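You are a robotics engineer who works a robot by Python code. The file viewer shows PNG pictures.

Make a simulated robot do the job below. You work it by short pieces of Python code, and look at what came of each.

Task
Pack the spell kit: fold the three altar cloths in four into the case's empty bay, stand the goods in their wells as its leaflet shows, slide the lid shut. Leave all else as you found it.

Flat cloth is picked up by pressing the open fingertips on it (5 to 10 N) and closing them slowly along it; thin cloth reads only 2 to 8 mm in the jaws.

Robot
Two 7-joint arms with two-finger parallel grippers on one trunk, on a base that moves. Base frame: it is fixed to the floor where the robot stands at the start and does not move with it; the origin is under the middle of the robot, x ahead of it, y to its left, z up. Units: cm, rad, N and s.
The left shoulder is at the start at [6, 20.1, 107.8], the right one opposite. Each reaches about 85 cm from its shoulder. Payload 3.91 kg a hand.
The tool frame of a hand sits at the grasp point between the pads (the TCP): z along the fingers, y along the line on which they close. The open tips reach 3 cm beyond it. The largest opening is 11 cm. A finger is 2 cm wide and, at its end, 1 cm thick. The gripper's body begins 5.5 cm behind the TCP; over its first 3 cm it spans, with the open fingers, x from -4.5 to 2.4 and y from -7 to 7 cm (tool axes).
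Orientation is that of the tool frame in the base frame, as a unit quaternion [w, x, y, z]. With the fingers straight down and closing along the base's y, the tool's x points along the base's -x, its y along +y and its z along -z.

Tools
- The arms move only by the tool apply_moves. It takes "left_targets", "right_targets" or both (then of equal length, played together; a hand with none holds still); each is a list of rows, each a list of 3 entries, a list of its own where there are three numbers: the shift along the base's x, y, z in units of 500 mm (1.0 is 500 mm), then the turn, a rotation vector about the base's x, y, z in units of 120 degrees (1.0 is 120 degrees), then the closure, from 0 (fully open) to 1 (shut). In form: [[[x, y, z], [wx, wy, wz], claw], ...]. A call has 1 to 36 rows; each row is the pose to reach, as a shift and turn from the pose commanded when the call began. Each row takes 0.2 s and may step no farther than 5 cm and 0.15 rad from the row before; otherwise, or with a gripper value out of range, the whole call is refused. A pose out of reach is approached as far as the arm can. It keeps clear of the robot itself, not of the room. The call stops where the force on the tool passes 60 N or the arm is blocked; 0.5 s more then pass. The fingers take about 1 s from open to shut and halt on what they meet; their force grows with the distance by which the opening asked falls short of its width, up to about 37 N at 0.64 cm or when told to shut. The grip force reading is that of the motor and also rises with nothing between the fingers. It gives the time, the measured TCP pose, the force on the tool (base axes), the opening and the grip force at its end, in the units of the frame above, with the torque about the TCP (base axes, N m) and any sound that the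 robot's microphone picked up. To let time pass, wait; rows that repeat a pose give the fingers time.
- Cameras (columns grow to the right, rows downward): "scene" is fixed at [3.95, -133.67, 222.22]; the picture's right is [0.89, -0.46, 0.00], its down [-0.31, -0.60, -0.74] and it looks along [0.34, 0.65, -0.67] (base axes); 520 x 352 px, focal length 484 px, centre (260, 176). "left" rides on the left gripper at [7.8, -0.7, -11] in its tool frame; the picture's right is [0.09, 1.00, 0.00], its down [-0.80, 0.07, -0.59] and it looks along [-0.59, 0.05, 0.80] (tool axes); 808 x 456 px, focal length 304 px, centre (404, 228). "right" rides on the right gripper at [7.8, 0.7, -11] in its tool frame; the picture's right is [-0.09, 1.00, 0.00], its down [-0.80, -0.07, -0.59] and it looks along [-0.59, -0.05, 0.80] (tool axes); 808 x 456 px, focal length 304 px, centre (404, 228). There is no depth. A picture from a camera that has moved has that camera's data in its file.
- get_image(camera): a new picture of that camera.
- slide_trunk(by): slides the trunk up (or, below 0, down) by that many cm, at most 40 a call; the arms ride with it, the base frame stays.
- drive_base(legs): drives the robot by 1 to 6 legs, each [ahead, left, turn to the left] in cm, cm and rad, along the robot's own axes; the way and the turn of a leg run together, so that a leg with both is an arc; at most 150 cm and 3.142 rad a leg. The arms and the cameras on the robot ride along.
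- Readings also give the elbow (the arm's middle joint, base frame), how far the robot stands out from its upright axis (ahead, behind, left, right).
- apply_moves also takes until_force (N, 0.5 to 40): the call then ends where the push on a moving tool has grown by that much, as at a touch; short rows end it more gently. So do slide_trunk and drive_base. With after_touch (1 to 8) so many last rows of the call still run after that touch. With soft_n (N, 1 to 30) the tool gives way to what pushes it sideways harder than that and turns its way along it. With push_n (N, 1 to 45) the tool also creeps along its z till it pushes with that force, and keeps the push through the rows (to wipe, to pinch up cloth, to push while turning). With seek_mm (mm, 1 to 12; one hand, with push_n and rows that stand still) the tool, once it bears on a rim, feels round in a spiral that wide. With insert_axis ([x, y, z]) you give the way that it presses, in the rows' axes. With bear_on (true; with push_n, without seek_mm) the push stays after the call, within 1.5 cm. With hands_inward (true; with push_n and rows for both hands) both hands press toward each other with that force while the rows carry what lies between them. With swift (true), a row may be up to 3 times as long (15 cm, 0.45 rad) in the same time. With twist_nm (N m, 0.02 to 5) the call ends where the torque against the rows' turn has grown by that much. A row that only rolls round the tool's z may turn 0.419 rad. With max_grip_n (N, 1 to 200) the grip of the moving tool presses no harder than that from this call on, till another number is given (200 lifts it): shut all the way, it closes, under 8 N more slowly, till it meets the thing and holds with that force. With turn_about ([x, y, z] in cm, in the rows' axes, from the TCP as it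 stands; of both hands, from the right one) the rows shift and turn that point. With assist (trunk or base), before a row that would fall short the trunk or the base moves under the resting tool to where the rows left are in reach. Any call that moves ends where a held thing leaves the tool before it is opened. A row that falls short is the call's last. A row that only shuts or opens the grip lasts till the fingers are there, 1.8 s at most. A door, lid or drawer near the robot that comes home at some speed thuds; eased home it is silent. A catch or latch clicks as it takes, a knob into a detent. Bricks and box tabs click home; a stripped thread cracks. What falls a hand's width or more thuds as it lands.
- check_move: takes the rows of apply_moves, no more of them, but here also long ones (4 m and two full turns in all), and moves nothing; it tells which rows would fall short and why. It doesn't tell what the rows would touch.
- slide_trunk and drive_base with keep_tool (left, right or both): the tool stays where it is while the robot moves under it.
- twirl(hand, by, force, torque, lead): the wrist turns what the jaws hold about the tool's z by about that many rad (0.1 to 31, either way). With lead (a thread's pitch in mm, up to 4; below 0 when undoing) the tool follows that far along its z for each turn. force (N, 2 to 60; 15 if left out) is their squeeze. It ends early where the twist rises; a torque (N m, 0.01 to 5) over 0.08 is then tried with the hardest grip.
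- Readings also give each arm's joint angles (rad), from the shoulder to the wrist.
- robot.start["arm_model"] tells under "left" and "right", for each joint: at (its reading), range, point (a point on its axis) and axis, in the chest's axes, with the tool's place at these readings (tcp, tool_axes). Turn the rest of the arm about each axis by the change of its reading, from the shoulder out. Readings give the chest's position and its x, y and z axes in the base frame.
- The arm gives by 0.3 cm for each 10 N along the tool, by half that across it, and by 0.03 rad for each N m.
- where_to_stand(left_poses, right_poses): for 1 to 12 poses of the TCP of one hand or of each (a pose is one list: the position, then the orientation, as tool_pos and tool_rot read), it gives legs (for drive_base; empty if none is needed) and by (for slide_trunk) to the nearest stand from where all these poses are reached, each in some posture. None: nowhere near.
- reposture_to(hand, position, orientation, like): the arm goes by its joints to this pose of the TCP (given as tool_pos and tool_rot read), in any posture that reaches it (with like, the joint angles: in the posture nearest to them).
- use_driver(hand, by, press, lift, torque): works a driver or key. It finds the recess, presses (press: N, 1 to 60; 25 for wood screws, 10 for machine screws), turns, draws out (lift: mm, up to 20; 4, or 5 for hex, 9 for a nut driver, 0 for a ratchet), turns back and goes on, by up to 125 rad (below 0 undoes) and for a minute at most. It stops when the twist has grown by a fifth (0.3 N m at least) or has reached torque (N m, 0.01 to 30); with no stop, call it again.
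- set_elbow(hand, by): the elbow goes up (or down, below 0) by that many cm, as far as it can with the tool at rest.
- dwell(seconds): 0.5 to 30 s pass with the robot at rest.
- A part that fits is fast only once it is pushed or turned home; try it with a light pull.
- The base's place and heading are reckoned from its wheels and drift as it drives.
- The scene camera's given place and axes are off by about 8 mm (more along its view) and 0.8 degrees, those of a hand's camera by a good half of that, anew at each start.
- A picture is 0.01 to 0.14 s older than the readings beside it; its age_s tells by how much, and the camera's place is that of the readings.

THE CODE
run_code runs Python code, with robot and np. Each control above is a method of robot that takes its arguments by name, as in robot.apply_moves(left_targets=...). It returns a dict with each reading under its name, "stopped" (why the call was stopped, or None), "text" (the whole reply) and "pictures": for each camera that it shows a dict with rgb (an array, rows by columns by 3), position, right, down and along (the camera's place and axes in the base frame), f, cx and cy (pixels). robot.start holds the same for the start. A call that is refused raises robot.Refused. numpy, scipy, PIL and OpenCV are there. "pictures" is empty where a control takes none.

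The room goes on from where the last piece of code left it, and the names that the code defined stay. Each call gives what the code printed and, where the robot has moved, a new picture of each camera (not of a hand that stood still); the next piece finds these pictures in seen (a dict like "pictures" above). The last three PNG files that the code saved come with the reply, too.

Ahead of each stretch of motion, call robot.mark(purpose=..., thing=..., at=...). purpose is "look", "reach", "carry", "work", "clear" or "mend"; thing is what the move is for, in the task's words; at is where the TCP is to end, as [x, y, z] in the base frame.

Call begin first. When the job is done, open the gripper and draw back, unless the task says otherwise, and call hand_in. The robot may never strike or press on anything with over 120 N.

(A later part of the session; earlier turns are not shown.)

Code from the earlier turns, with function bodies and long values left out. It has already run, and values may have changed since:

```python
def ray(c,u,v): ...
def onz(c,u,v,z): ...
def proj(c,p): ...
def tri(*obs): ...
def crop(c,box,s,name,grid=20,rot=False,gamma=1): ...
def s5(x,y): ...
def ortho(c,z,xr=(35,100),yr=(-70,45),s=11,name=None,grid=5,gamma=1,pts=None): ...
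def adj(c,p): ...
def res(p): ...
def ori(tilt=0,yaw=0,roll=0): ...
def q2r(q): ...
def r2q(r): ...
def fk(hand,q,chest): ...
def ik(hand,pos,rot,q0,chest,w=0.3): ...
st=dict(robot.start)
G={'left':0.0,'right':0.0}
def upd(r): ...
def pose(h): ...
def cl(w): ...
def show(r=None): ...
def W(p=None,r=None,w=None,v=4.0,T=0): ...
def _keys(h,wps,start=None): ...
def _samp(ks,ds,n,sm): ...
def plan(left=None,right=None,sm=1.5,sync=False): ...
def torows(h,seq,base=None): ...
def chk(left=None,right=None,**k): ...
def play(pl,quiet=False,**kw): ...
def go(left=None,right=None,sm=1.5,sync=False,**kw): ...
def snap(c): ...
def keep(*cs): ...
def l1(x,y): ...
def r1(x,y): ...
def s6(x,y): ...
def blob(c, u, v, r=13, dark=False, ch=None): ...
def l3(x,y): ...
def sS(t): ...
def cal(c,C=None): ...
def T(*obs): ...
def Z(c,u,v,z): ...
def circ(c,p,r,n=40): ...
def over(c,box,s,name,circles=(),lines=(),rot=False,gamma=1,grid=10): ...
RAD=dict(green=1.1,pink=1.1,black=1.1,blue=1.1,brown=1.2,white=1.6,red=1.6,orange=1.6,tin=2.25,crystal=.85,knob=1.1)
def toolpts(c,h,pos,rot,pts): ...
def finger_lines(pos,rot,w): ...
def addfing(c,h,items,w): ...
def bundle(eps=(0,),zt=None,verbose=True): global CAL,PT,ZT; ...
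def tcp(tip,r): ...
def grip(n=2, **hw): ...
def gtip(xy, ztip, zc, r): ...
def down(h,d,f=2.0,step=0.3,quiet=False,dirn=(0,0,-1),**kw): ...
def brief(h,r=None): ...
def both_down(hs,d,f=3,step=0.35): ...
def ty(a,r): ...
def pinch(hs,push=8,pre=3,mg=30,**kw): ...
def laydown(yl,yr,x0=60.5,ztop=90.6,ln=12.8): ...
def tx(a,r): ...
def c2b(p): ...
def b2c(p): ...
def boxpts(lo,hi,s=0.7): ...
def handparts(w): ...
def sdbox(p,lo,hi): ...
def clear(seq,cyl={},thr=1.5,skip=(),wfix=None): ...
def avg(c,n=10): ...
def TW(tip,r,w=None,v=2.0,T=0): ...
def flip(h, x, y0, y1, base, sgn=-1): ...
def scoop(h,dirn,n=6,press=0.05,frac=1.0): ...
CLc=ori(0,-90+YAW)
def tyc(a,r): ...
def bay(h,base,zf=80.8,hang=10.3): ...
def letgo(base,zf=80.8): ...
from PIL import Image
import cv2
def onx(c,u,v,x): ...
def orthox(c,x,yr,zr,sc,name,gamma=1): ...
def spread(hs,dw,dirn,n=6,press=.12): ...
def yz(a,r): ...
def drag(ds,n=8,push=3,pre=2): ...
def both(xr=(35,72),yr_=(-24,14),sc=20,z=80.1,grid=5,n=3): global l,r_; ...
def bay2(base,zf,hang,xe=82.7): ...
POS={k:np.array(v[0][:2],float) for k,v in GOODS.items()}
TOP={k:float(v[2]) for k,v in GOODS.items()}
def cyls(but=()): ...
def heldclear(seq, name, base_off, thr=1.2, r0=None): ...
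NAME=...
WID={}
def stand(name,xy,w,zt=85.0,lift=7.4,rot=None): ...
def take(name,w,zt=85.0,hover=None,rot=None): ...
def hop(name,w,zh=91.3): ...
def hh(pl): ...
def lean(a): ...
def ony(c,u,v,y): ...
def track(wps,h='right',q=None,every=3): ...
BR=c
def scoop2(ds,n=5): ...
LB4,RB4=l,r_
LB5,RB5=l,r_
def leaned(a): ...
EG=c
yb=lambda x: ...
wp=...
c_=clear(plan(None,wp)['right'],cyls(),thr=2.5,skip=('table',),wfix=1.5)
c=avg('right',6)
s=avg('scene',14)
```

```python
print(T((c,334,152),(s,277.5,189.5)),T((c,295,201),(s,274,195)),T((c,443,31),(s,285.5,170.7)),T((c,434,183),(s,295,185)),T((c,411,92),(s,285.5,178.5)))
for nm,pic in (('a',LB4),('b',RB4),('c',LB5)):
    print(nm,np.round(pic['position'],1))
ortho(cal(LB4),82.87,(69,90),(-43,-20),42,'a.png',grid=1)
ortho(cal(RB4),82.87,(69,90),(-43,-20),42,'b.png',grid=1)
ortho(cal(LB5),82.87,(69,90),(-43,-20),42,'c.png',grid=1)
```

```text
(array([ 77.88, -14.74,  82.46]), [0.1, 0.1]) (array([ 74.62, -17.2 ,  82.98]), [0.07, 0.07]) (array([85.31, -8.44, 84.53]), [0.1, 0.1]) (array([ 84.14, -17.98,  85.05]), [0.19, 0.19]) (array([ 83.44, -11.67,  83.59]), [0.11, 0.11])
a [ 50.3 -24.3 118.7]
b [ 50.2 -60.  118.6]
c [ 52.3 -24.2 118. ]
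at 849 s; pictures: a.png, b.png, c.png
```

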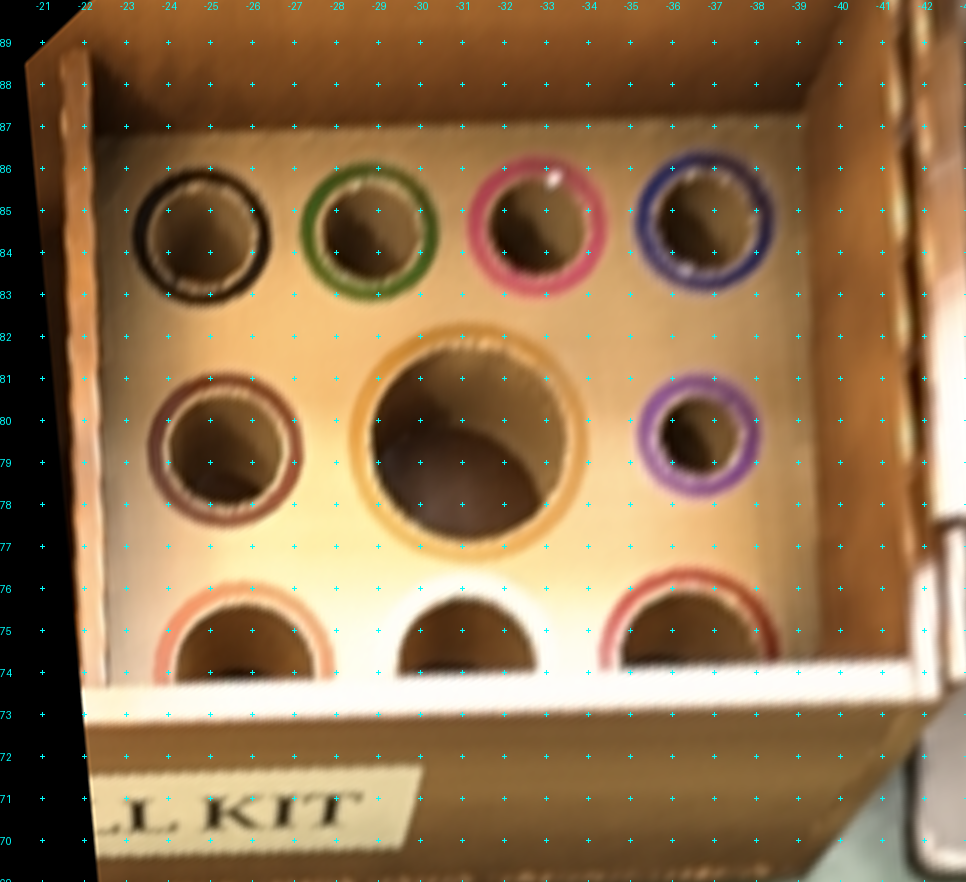

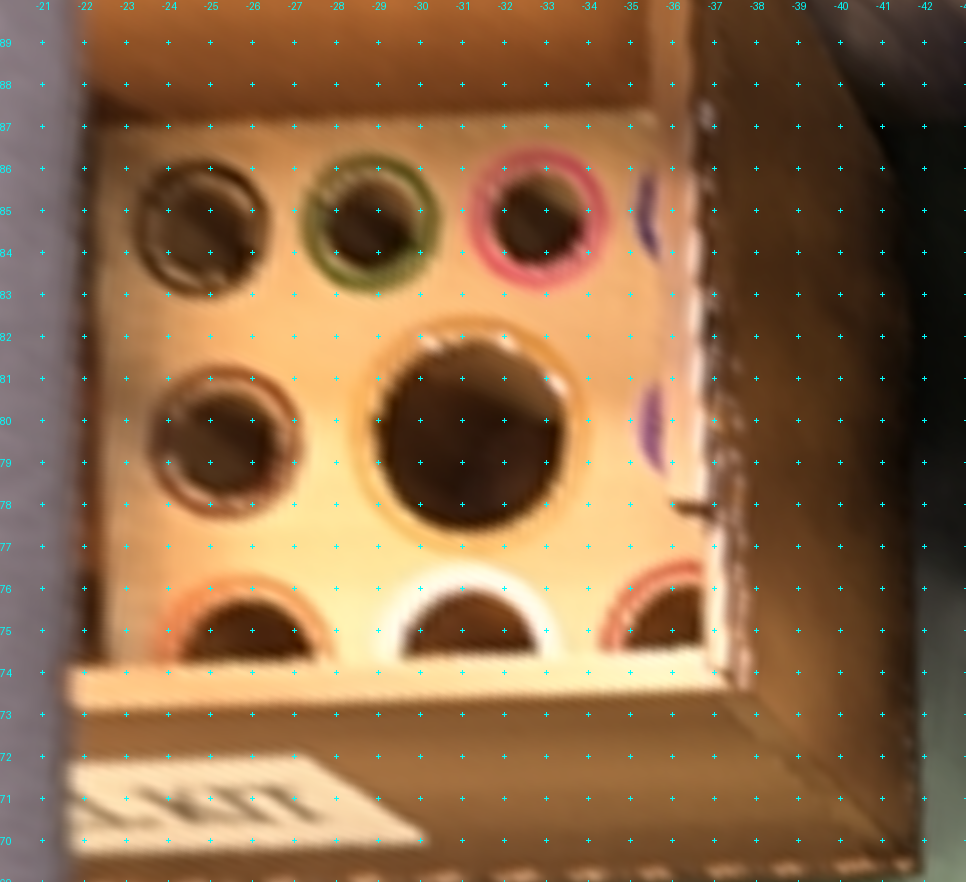

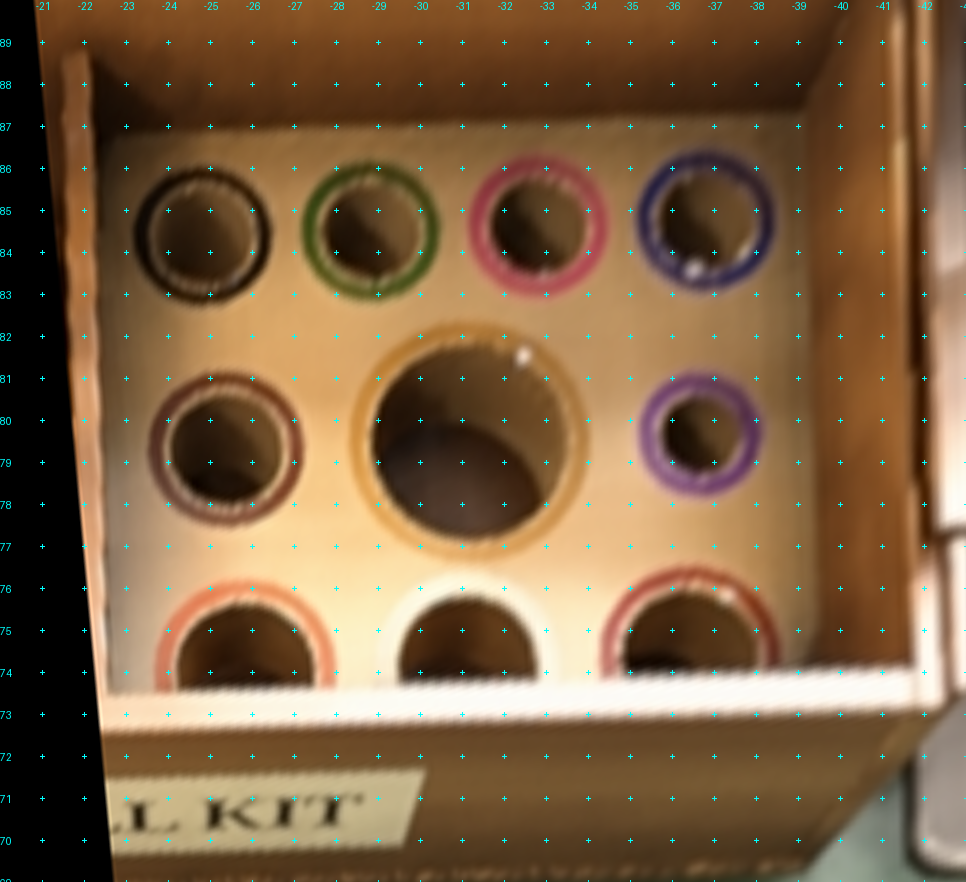

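```python
WELL={'black':(84.42,-24.86),'green':(84.55,-28.85),'pink':(84.67,-32.85),'blue':(84.80,-36.84),'brown':(79.40,-25.42),'tin':(79.58,-31.2),'crystal':(79.75,-36.7),'orange':(74.14,-25.87),'white':(74.3,-31.17),'red':(74.46,-36.46)}
print(POS,TOP,RAD,WID,NAME)
ZT=79.86; ZI=82.87; ZW=80.65
def ip(xy,zb,r,ht,hc=None):
    # TCP for an item whose base centre is at xy,zb, with the finger tips ht above the base
    return gtip(xy,zb+ht,zb+(ht+.7 if hc is None else hc),r)
rp=ori(28,1.8); ht=3.3; xy=POS['black']; wl=WELL['black']
app=[TW([72,-16,91.5],tyc(30,CLc),v=2.5),TW([61,-21,91],yz(-25,ori(26,1.8)),3.8,v=3),W(ip(xy,ZT+4.2,rp,ht),rp,v=2)]
rest=[W(ip(xy,ZT,rp,ht),rp),W(ip(xy,ZT+3,rp,ht),rp,2.2),W(ip((62,-24),88.4,rp,ht),rp),W(ip((73.3,-24.6),88.4,rp,ht),rp),W(ip((79,-24.8),84.8,rp,ht),rp),W(ip(wl,83.5,rp,ht),rp),W(ip(wl,ZW,rp,ht),rp)]
seq=plan(None,app+rest)['right']; print(len(seq),clear(seq,cyls(('black',)),thr=2.5,skip=('table',))); chk(None,app+rest); track(app+rest,every=4)
```

```text
{'brown': array([ 55.98, -10.12]), 'pink': array([ 56.04, -16.61]), 'red': array([ 48.02, -14.51]), 'black': array([ 55.92, -22.99]), 'orange': array([48.06, -7.05]), 'tin': array([ 48.  , -22.46]), 'crystal': array([56.01, -3.49]), 'white': array([ 75.24, -54.  ]), 'green': array([ 75.22, -48.1 ]), 'blue': array([ 88.45, -45.68])} {'brown': 85.96, 'pink': 85.77, 'red': 85.19, 'black': 85.87, 'orange': 85.33999999999999, 'tin': 84.88, 'crystal': 85.3, 'white': 85.4, 'green': 86.35, 'blue': 86.3} {'green': 1.1, 'pink': 1.1, 'black': 1.1, 'blue': 1.1, 'brown': 1.25, 'white': 1.6, 'red': 1.6, 'orange': 1.6, 'tin': 2.4, 'crystal': 0.85, 'knob': 1.1} {'brown': 2.48, 'pink': 2.11, 'crystal': 1.74, 'black': 2.11, 'red': 3.1, 'tin': 4.71, 'orange': 3.1} {'brown': 'brown bottle', 'pink':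 'pink bottle', 'black': 'black bottle', 'green': 'green bottle', 'blue': 'blue bottle', 'red': 'red candle', 'orange': 'orange candle', 'white': 'white candle', 'tin': 'tin', 'crystal': 'crystal'}
28 {('fing', 'pink'): (2.3, 16), ('fing', 'div'): (0.4, 26), ('fing', 'back'): (1.2, 27), ('fing', 'insert'): (0.58, 27), ('body', 'sill'): (2.11, 26)}
28 rows: every row is in reach
0 [ 76.7 -15.2  92.6] [-0.02  1.12  0.56  1.27  1.73 -0.87 -0.49] 0.0 elb [ 47. -37. 122.]
4 [ 69.  -16.6  94. ] [ 0.    0.94  0.56  1.6   1.69 -0.87 -0.45] 0.0 elb [ 44. -40. 127.]
8 [ 64.4 -18.6  93.9] [ 0.01  0.87  0.58  1.74  1.7  -0.95 -0.89] 0.0 elb [ 43. -40. 128.]
12 [ 59.7 -20.6  93.5] [ 0.01  0.81  0.57  1.91  1.66 -1.01 -1.26] 0.0 elb [ 42. -41. 130.]
16 [ 54.9 -23.   87.9] [ 0.17  0.81  0.53  2.19  1.2  -0.79 -1.27] 0.0 elb [ 41. -45. 128.]
20 [ 63.3 -24.2  94.3] [ 0.22  0.74  0.61  1.9   1.62 -0.77 -1.81] 0.0 elb [ 39. -46. 130.]
24 [ 77.8 -24.8  91.1] [ 0.2   1.07  0.61  1.3   1.75 -0.82 -2.24] 0.0 elb [ 46. -44. 121.]
27 [ 83.4 -24.9  86.6] [ 0.16  1.28  0.62  0.99  1.78 -0.82 -2.43] 0.0 elb [ 49. -41. 115.]
at 849 s; pictures: scene
```

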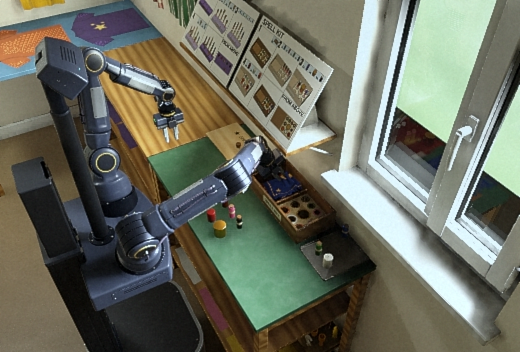

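```python
def cylines(xy,zb,prof):
    return [((xy[0],xy[1],zb+h),r) for h,r in prof]
def look(name,xy,zb,prof,fn='a.png',half=(60,70),s=7,extra=(),n=6,gamma=.8,c=None):
    c=avg('right',n) if c is None else c
    uv=proj(cal(c),np.array([[xy[0],xy[1],zb+2]]))[0].astype(int)
    box=(int(uv[0]-half[0]),max(0,int(uv[1]-half[1])),int(uv[0]+half[0]),int(uv[1]+half[1]))
    over(c,box,s,fn,circles=cylines(xy,zb,prof)+list(extra),gamma=gamma); crop(c,box,s,'raw_'+fn,grid=10,gamma=gamma); return c
robot.mark(purpose='reach',thing='black bottle',at=list(ip(xy,ZT,rp,ht)))
r=go(None,app,quiet=True); brief('right')
BP=[(0,1.1),(4.3,1.1),(6.0,.7)]
c=look('black',xy,ZT,BP)
```

```text
right t 852.4 [ 54.79 -22.95  90.06] F [0.1, 0.2, 0.2] w 3.75 gf 0.1 | None
at 852 s; pictures: scene, right, a.png, raw_a.png
```

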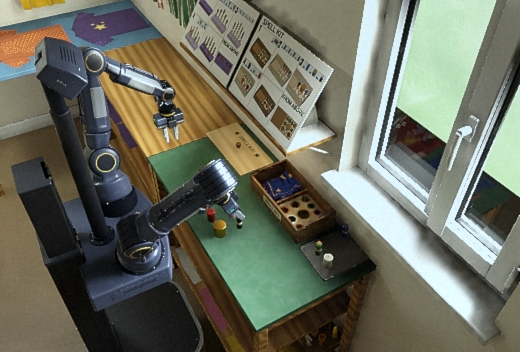

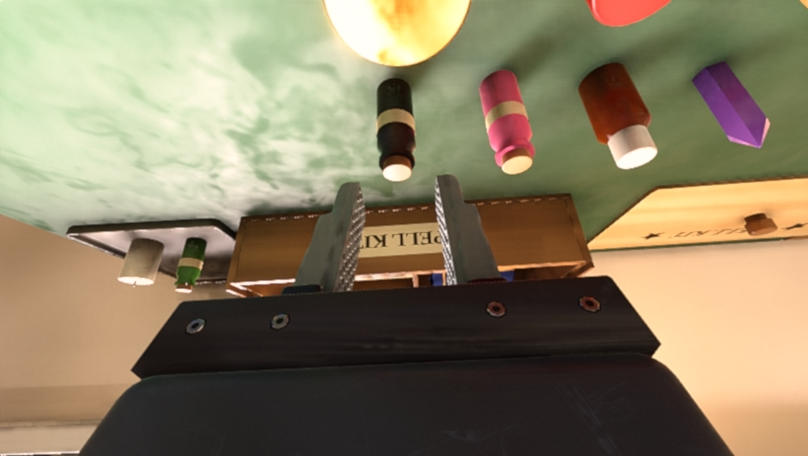

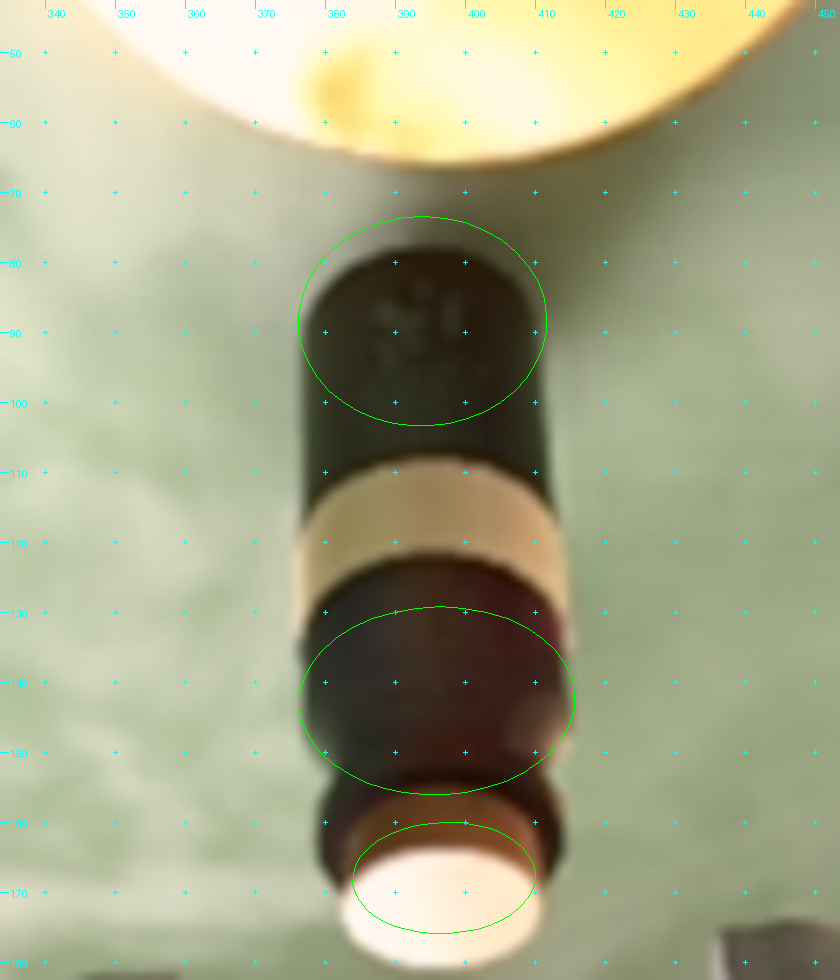

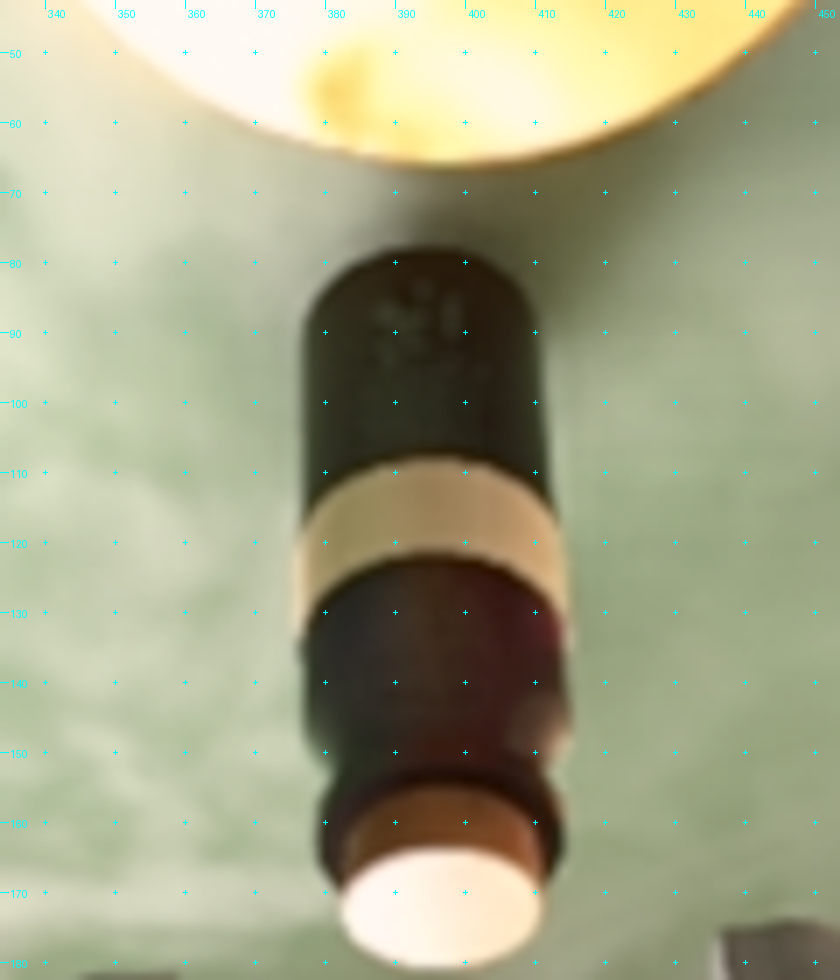

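```python
H1=c
def blob(c,P,rad,thr=None):
    cc=cal(c); uv=proj(cc,np.array([P]))[0]; d=np.linalg.norm(np.array(P)-cc['position']); rp_=int(rad*304/d*2.2)+3
    u,v=int(round(uv[0])),int(round(uv[1]))
    if u-rp_<0 or v-rp_<0 or u+rp_>=808 or v+rp_>=456: return None
    sub=c['rgb'][v-rp_:v+rp_+1,u-rp_:u+rp_+1].astype(np.float32)
    big=cv2.resize(sub,None,fx=4,fy=4,interpolation=cv2.INTER_CUBIC); ctr=big[big.shape[0]//2,big.shape[1]//2]
    return uv,sub
from PIL import ImageDraw
def sheet(pics,P,rad,fn,s=8):
    ims=[]
    for nm,c in pics:
        cc=cal(c); uv=proj(cc,np.array([P]))[0]; u,v=int(round(uv[0])),int(round(uv[1]))
        if not(22<u<786 and 22<v<434) or np.dot(np.array(P)-cc['position'],cc['along'])<0: continue
        over(c,(u-22,v-22,u+22,v+22),s,'t.png',circles=[(P,rad)],grid=10); im=Image.open('t.png').copy(); ImageDraw.Draw(im).text((5,330),nm+str(np.round(cc['position'])),fill=(255,255,0)); ims.append(im)
    W_=3; out=Image.new('RGB',(44*s*W_,44*s*int(np.ceil(len(ims)/W_))))
    for i,im in enumerate(ims): out.paste(im,(44*s*(i%W_),44*s*(i//W_)))
    out.save(fn)
pics=[(k,globals()[k]) for k in ('H1','BR','RB1','RB2','LB1','LB2','LB3','RB3','LB4','BY1')]
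sheet(pics,(55.92,-22.99,86.15),.75,'a.png')
```

```text
at 852 s; pictures: t.png, a.png
```

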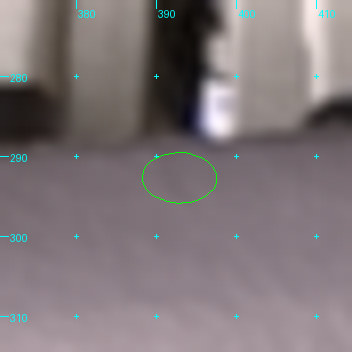

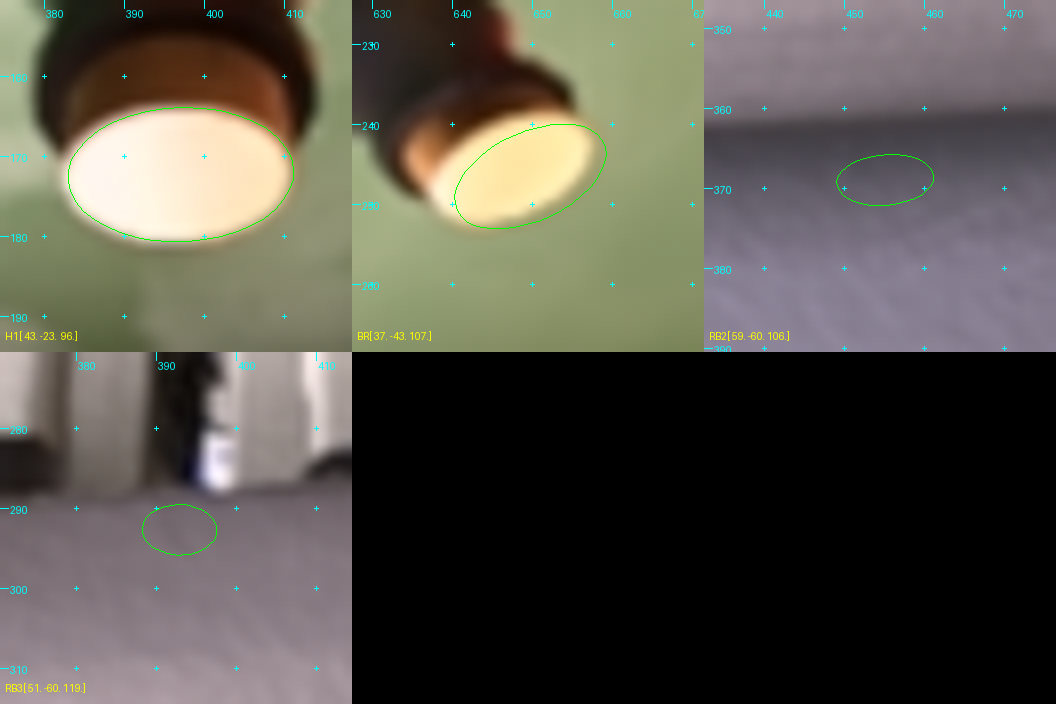

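```python
print(T((H1,396.5,172.3),(BR,647.5,245.6)))
g=EG['rgb'].astype(float).sum(2); ce=cal(EG); print(np.round(ce['position'],2))
for v in (5,15,25,35,45,55,255,265,275):
    row=g[v,365:420]; d=np.diff(row); i=np.argmax(d); w=d[i-2:i+3].clip(0); u=365+0.5+(np.arange(i-2,i+3)*w).sum()/w.sum()
    q=onx(EG,u,v,40.6); q=onx(EG,u,v,40.1+(-29-q[1])*.031); print(v,round(u,1),q)
```

```text
(array([ 55.98, -23.04,  86.01]), [0.06, 0.06])
[ 21.51 -40.48  82.82]
5 380.9 [ 40.42 -39.33  79.96]
15 381.6 [ 40.43 -39.75  79.95]
25 382.4 [ 40.45 -40.17  79.95]
35 383.2 [ 40.46 -40.62  79.95]
45 383.9 [ 40.47 -41.08  79.95]
55 384.9 [ 40.49 -41.55  79.97]
255 400.4 [ 40.92 -55.82  79.97]
265 401.0 [ 40.96 -56.9   79.96]
275 401.9 [ 40.99 -58.04  79.97]
at 852 s; pictures: none, as the robot has not moved
```

```python
ZT=79.96; POS['black']=np.array([56.0,-23.02]); xy=POS['black']
r=go(None,[W(ip(xy,ZT,rp,ht),rp,v=1.5)],quiet=True,sm=1.2); brief('right')
r=grip(n=1,right=0,max_grip_n=15,quiet=True); brief('right')
p,rr=pose('right'); OFF=rr.inv().apply(np.r_[xy,ZT]-p); OFF[1]=0; print(OFF)
G1=look('black',xy,ZT,[(0,1.05),(6.05,.75)],fn='g.png')
def hp(xy,zb,r): return np.r_[xy[0],xy[1],zb]-r.apply(OFF)
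wl=WELL['black']
wp=[W(hp(xy,ZT+3.5,rp),rp,v=1.6),W(hp((61,-23.6),88.0,rp),rp,v=2.4),W(hp((67,-24.4),88.7,rp),rp,v=2.6),W(hp((74,-25),88.5,rp),rp,v=2.6),W(hp((79.5,-25.1),85.2,rp),rp,v=2.2),W(hp(wl,83.7,rp),rp,v=1.8),W(hp(wl,83.3,rp),rp,v=.6)]
seq=plan(None,wp)['right']; a=clear(seq,cyls(('black',)),thr=2.5,skip=('table',),wfix=2.15); b=heldclear(seq,'black',OFF,thr=2,r0=rr); print(a,b)
```

```text
right t 854.1 [ 54.95 -23.01  85.84] F [-0.1, 0.4, 0.3] w 3.75 gf 0.0 | None
right t 855.7 [ 54.99 -23.01  85.86] F [-0.6, -0.4, 1.6] w 2.08 gf 14.0 | None
[1.85557291 0.         5.69076551]
{('fing', 'back'): (1.2, 17), ('fing', 'div'): (1.4, 17), ('body', 'sill'): (1.34, 16)} {'front': (1.3, 9), 'div': (1.41, 17), 'back': (1.36, 17)}
at 856 s; pictures: scene, right, g.png, raw_g.png
```

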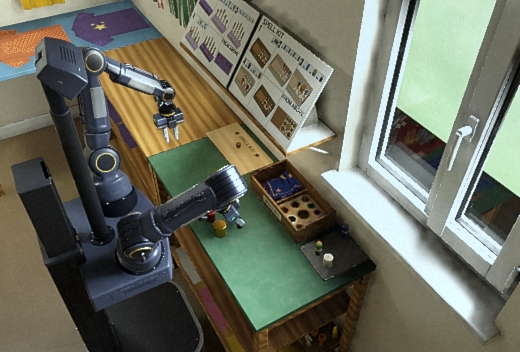

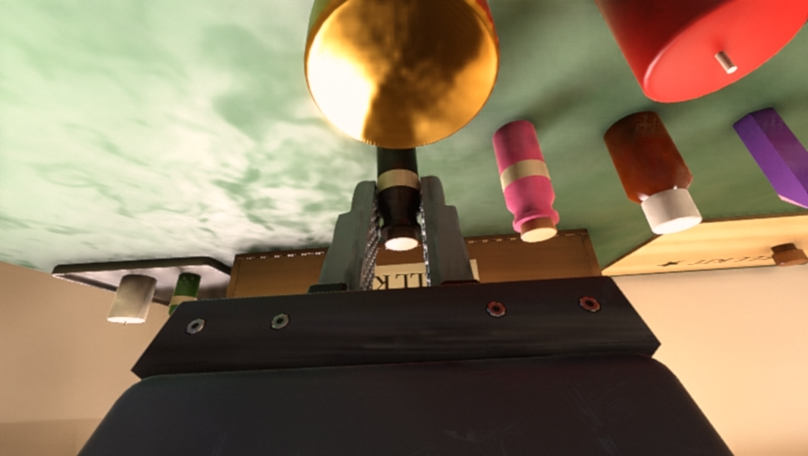

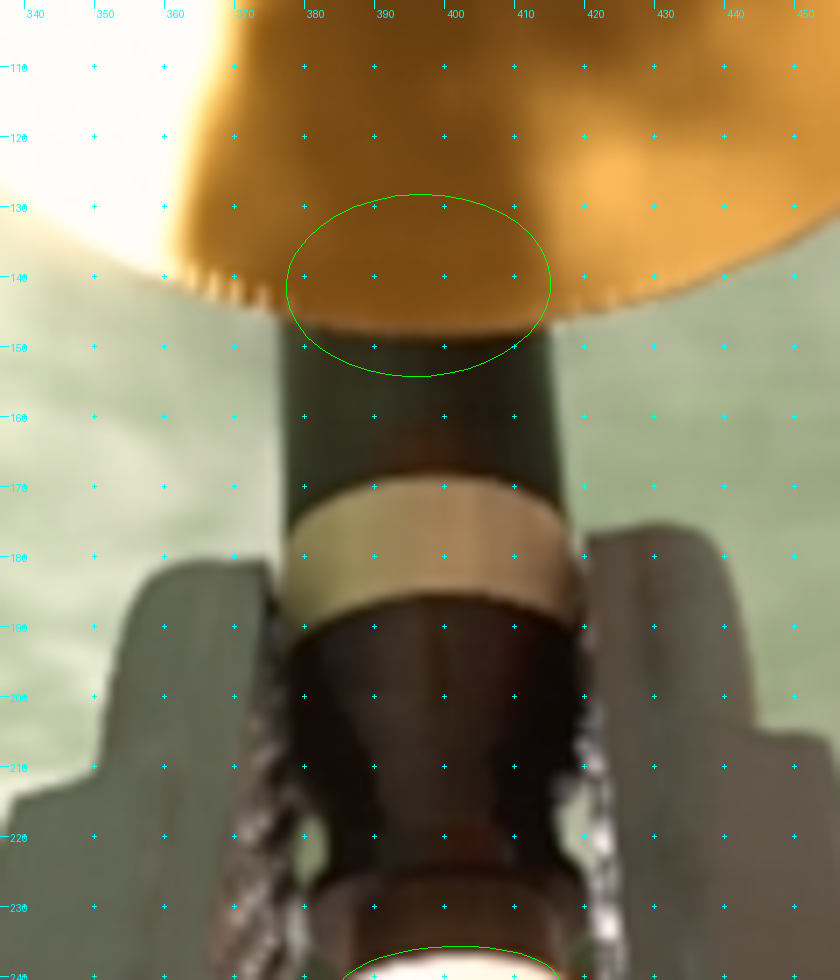

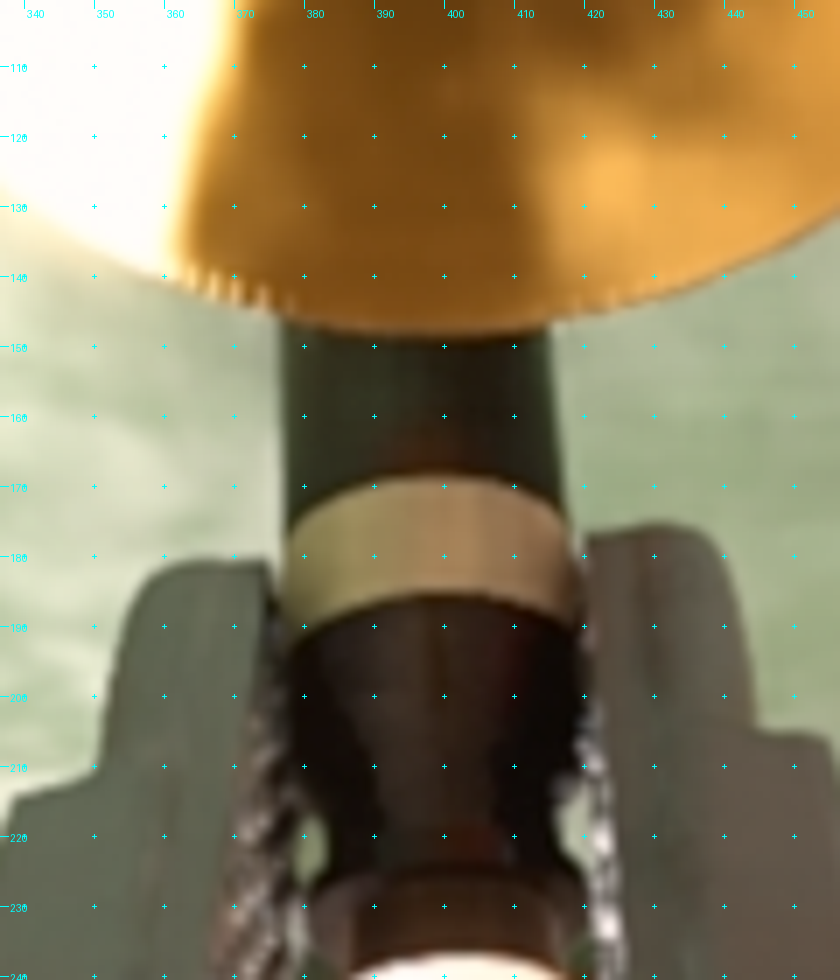

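```python
robot.mark(purpose='carry',thing='black bottle',at=list(hp(wl,ZW,rp)))
r=go(None,wp,quiet=True); brief('right'); print(st['right_joint angles'])
def held():
    p,rr=pose('right'); return p+rr.apply(OFF)
def atwell(name,rad,rw,fn='a.png',half=(50,50),s=9,gamma=.7,n=8):
    c=avg('right',n); b=held(); w_=np.r_[WELL[name],ZI]; uv=proj(cal(c),np.array([w_]))[0].astype(int)
    box=(int(uv[0]-half[0]),int(uv[1]-half[1]),int(uv[0]+half[0]),int(uv[1]+half[1]))
    over(c,box,s,fn,circles=[(b,rad),(w_,rw)],gamma=gamma); crop(c,box,s,'raw_'+fn,grid=10,gamma=gamma); print('base',b.round(2),'well',w_); return c
W1=atwell('black',1.05,1.63)
ortho(cal(W1),ZI,(75,89),(-41,-21),48,'o.png',grid=1,gamma=.8)
```

```text
right t 859.6 [ 83.41 -24.9   89.16] F [0.1, 0.3, 0.0] w 2.08 gf 13.4 | None
[0.134, 1.218, 0.583, 1.004, 1.848, -0.834, -2.447]
base [ 84.46 -24.88  83.27] well [ 84.42 -24.86  82.87]
at 860 s; pictures: scene, right, a.png, raw_a.png, o.png
```

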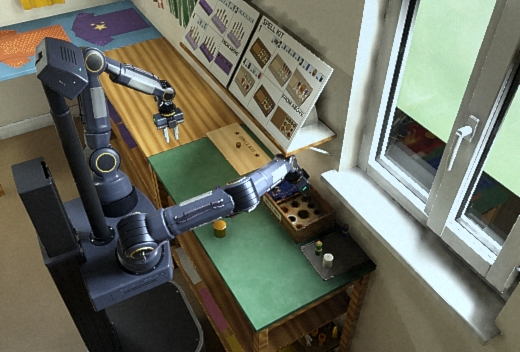

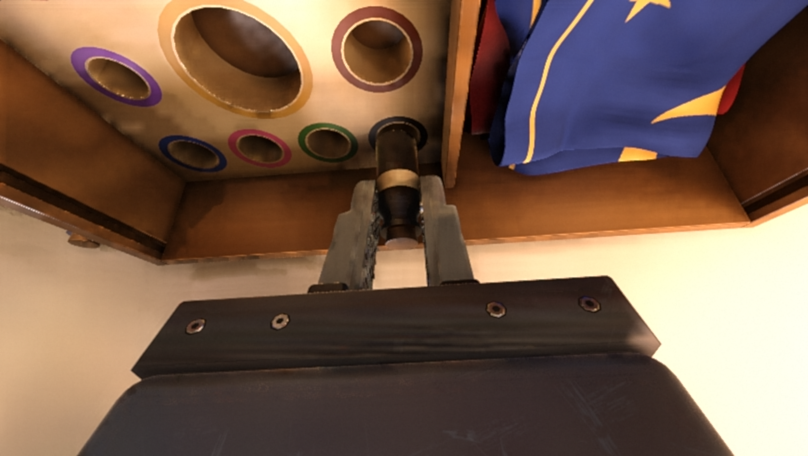

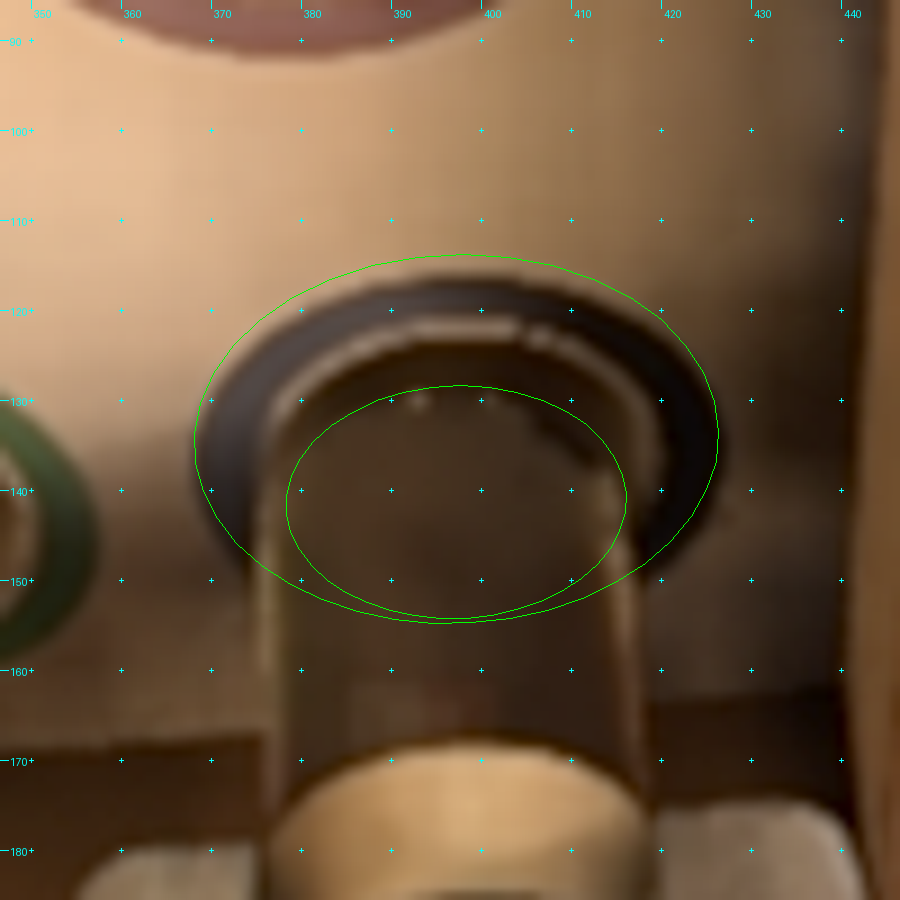

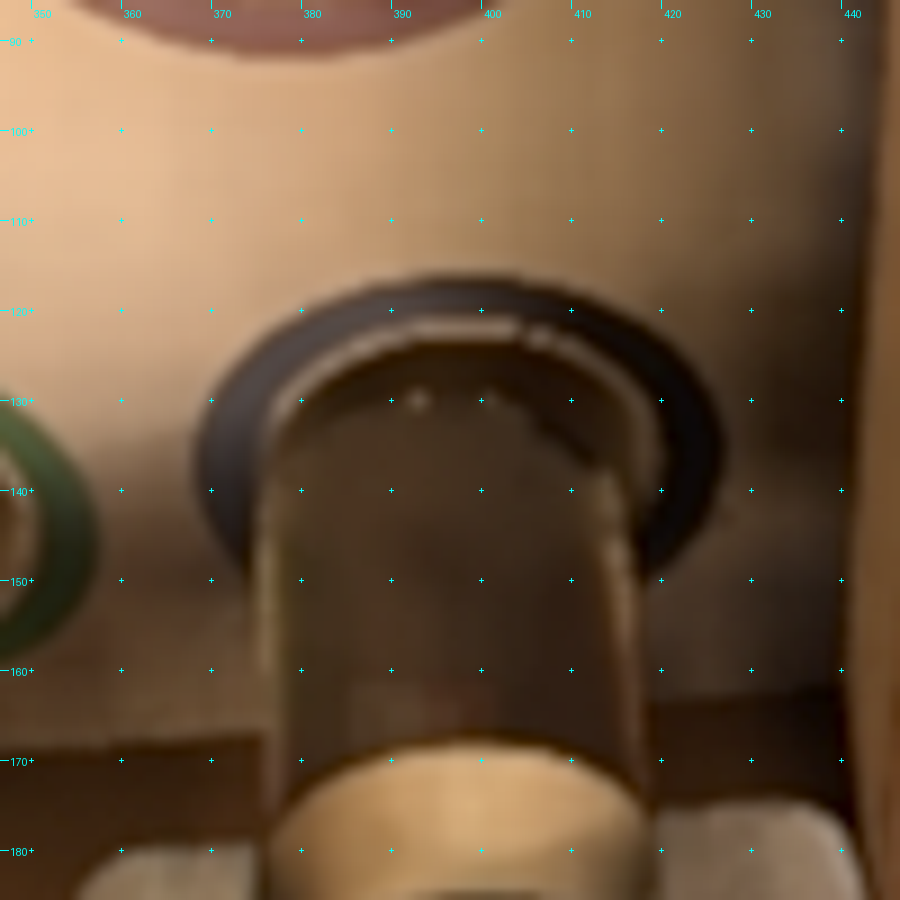

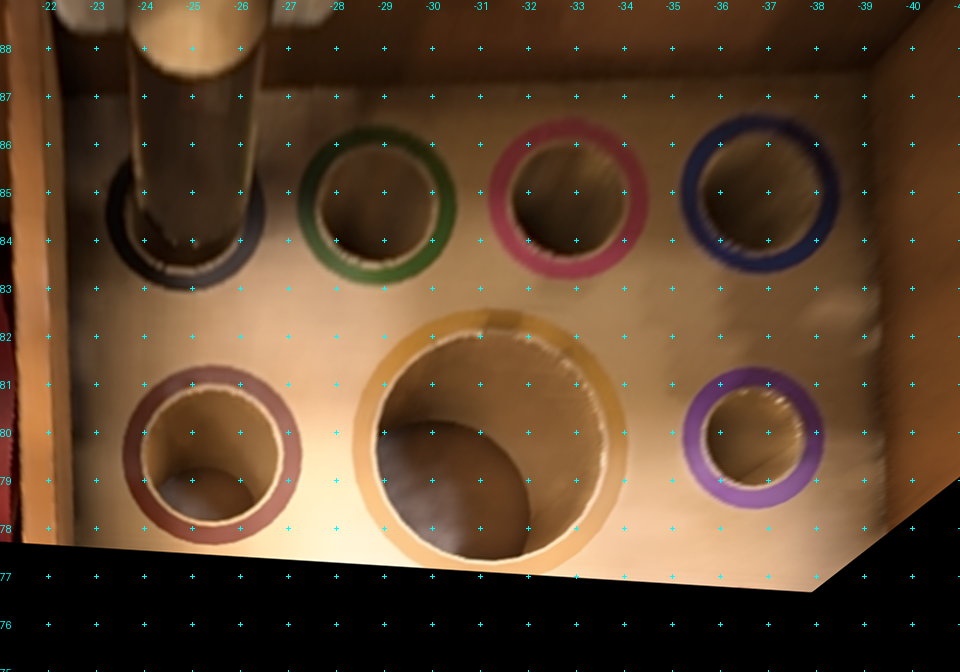

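```python
WELL.update({'black':(84.58,-24.85),'green':(84.71,-28.85),'pink':(84.84,-32.85),'blue':(84.96,-36.83),'brown':(79.54,-25.42),'tin':(79.73,-31.2),'crystal':(79.89,-36.68),'orange':(74.28,-25.87),'white':(74.44,-31.17),'red':(74.6,-36.46)})
def sink(name,dxy=(0,0),zb=ZW-.25,f=4,r_=None):
    p,rr=pose('right'); b=held(); t=np.array(WELL[name])+dxy; r_=rr if r_ is None else r_
    zs=[b[2]-.1]+list(np.linspace(b[2]-.35,zb,int(np.ceil((b[2]-.35-zb)/.4))+1))
    r=play({'right':[(hp(t,z,r_),r_,G['right']) for z in zs]},until_force=f,quiet=True); brief('right'); print('base',held().round(2)); return r
r=sink('black',(0,.05),r_=rp)
c=avg('right',4); crop(c,(320,90,480,270),5,'a.png',grid=10,gamma=.7)
```

```text
right t 862.2 [ 83.51 -24.81  86.45] F [0.1, 0.4, 1.8] w 2.08 gf 14.1 | stopped in row 9 (right hand): the force on the tool changed by as much as was asked; the commanded pose now lies on the row's line, as far along as the tool got
base [ 84.57 -24.79  80.56]
at 862 s; pictures: scene, right, a.png
```

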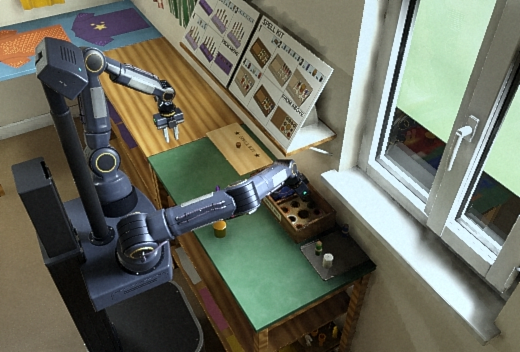

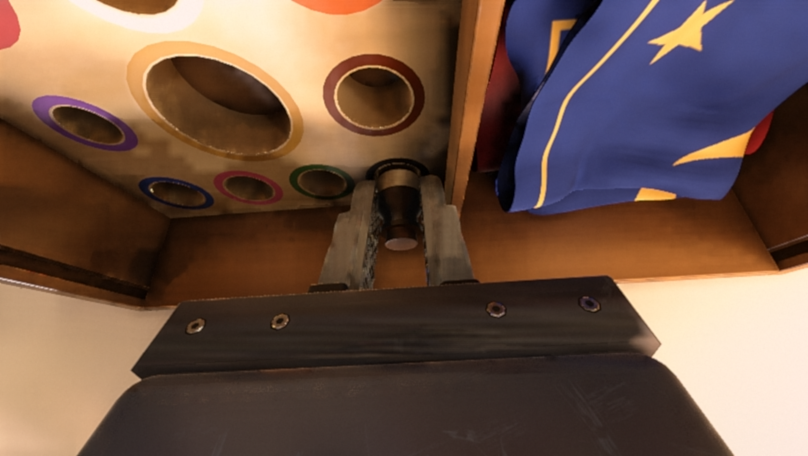

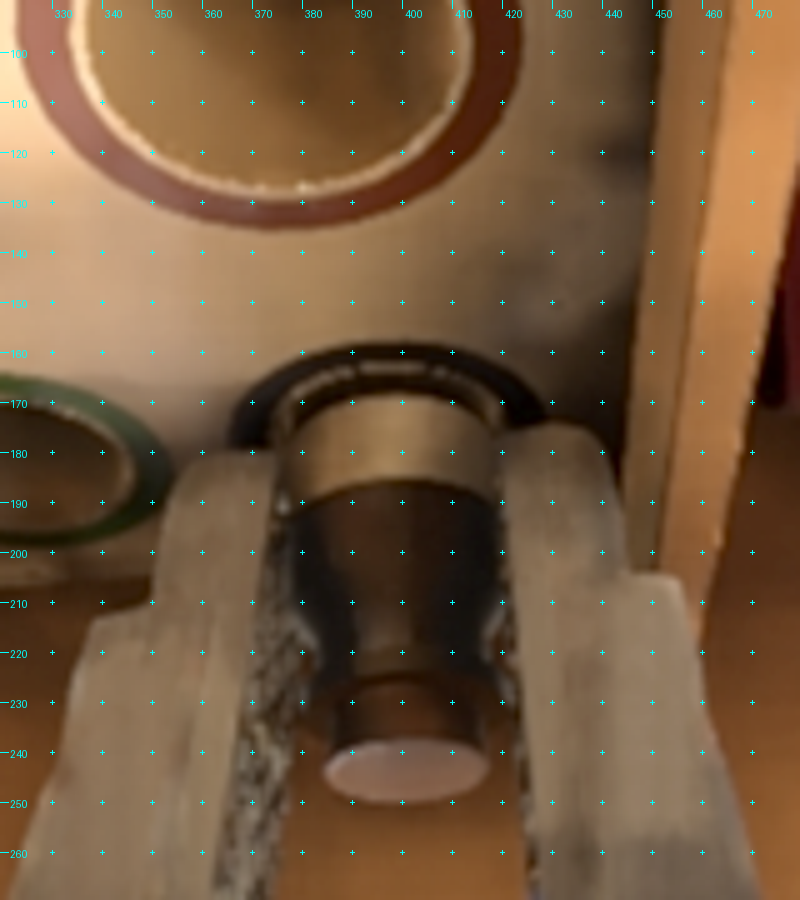

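```python
ZW=80.56
def seated(name):
    POS[name]=np.array(WELL[name]); TOP[name]=ZW+HT[name]
HT={'black':6.05,'green':6.05,'pink':6.05,'blue':6.05,'brown':6.1,'tin':5.0,'crystal':5.4,'orange':5.4,'white':5.4,'red':5.4}
seated('black')
robot.mark(purpose='clear',thing='black bottle',at=[78,-26,91])
r=grip(n=1,right=2.65,quiet=True); brief('right')
p,rr=pose('right'); xy=POS['green']; ZTR=80.3
wp=[W(p+[-.8,0,1.2],rp,v=1.0),W(p+[-4,-.3,3.6],rp,v=1.8),TW([77.5,-33,90],rp,3.6,v=2.8),TW([75.8,-43,90.2],rp,v=3),W(ip(xy,ZTR+4.2,rp,ht),rp,v=2)]
seq=plan(None,wp)['right']; a=clear(seq,cyls(),thr=2,skip=('table',)); print(a); chk(None,wp)
assert all(v[0]>.8 for k,v in a.items() if v[1]>4)
robot.mark(purpose='reach',thing='green bottle',at=list(ip(xy,ZTR,rp,ht)))
r=go(None,wp,quiet=True); brief('right')
c=H2=look('green',xy,ZTR,[(0,1.05),(6.05,.75)])
```

```text
right t 863.1 [ 83.58 -24.81  86.44] F [0.0, 0.0, 0.0] w 2.7 gf 0.0 | None
{('fing', 'back'): (1.18, 0), ('fing', 'div'): (0.1, 1), ('fing', 'insert'): (0.7, 0), ('fing', 'black'): (0.04, 1), ('fing', 'rightw'): (1.3, 11), ('fing', 'green'): (1.19, 14)}
15 rows: every row is in reach
right t 866.5 [ 74.17 -48.18  90.47] F [0.0, 0.1, 0.0] w 3.38 gf 0.1 | None
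at 867 s; pictures: scene, right, a.png, raw_a.png
```

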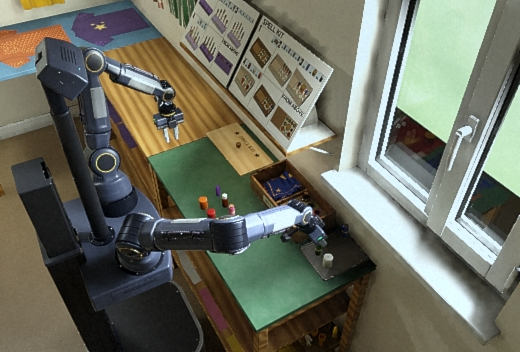

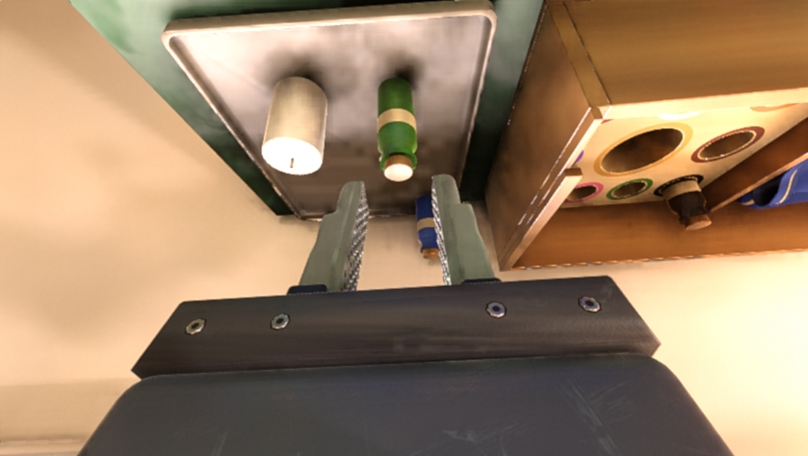

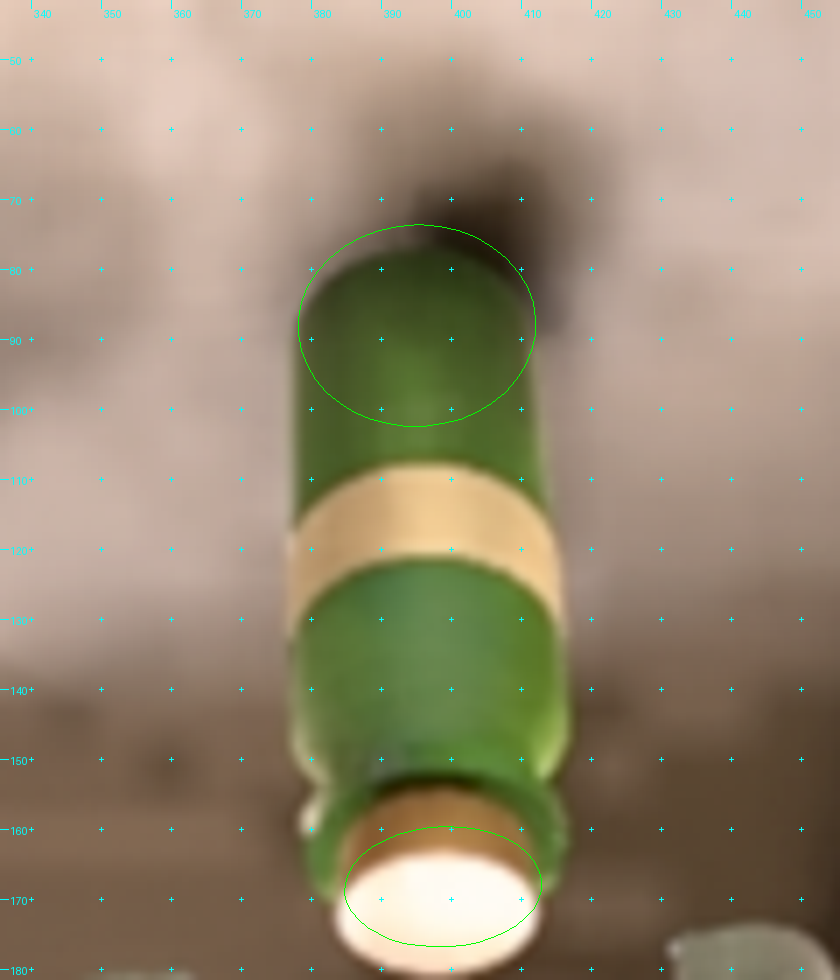

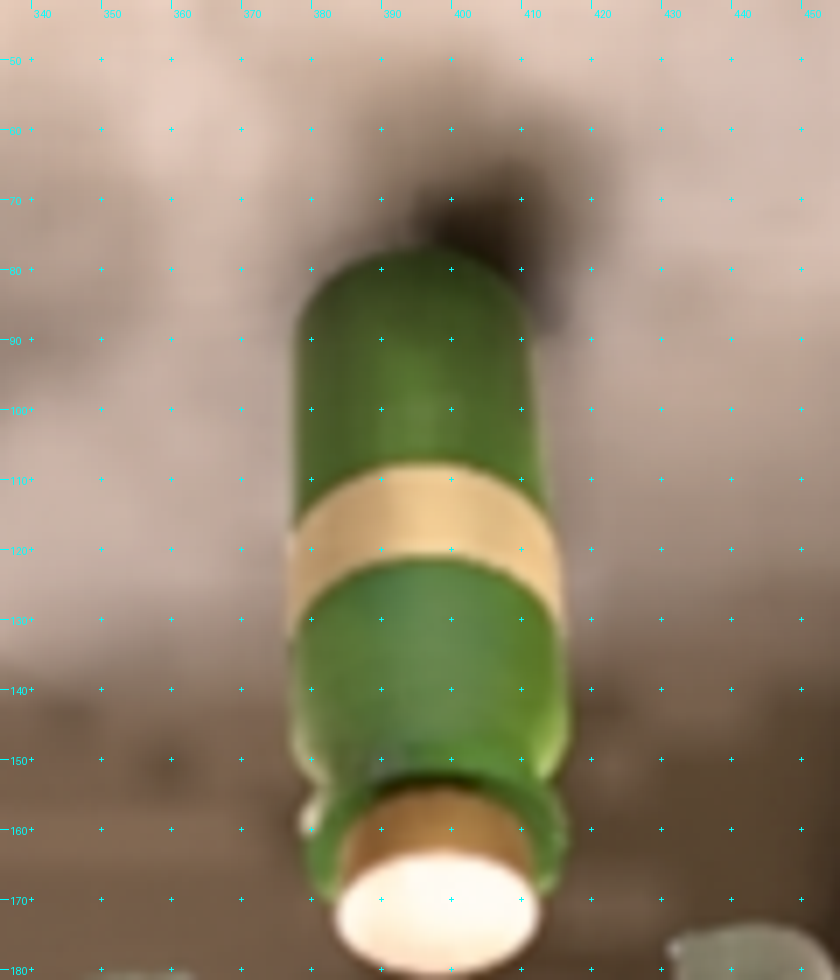

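```python
pics=[(k,globals()[k]) for k in ('H2','RB4','RB5','RB3','LB4','EG','RB2','LB2','RB1')]
sheet(pics,(75.45,-48.13,86.4),.75,'a.png')
sheet(pics,(88.3,-45.7,86.4),.75,'b.png')
```

```text
at 867 s; pictures: a.png, t.png, b.png
```

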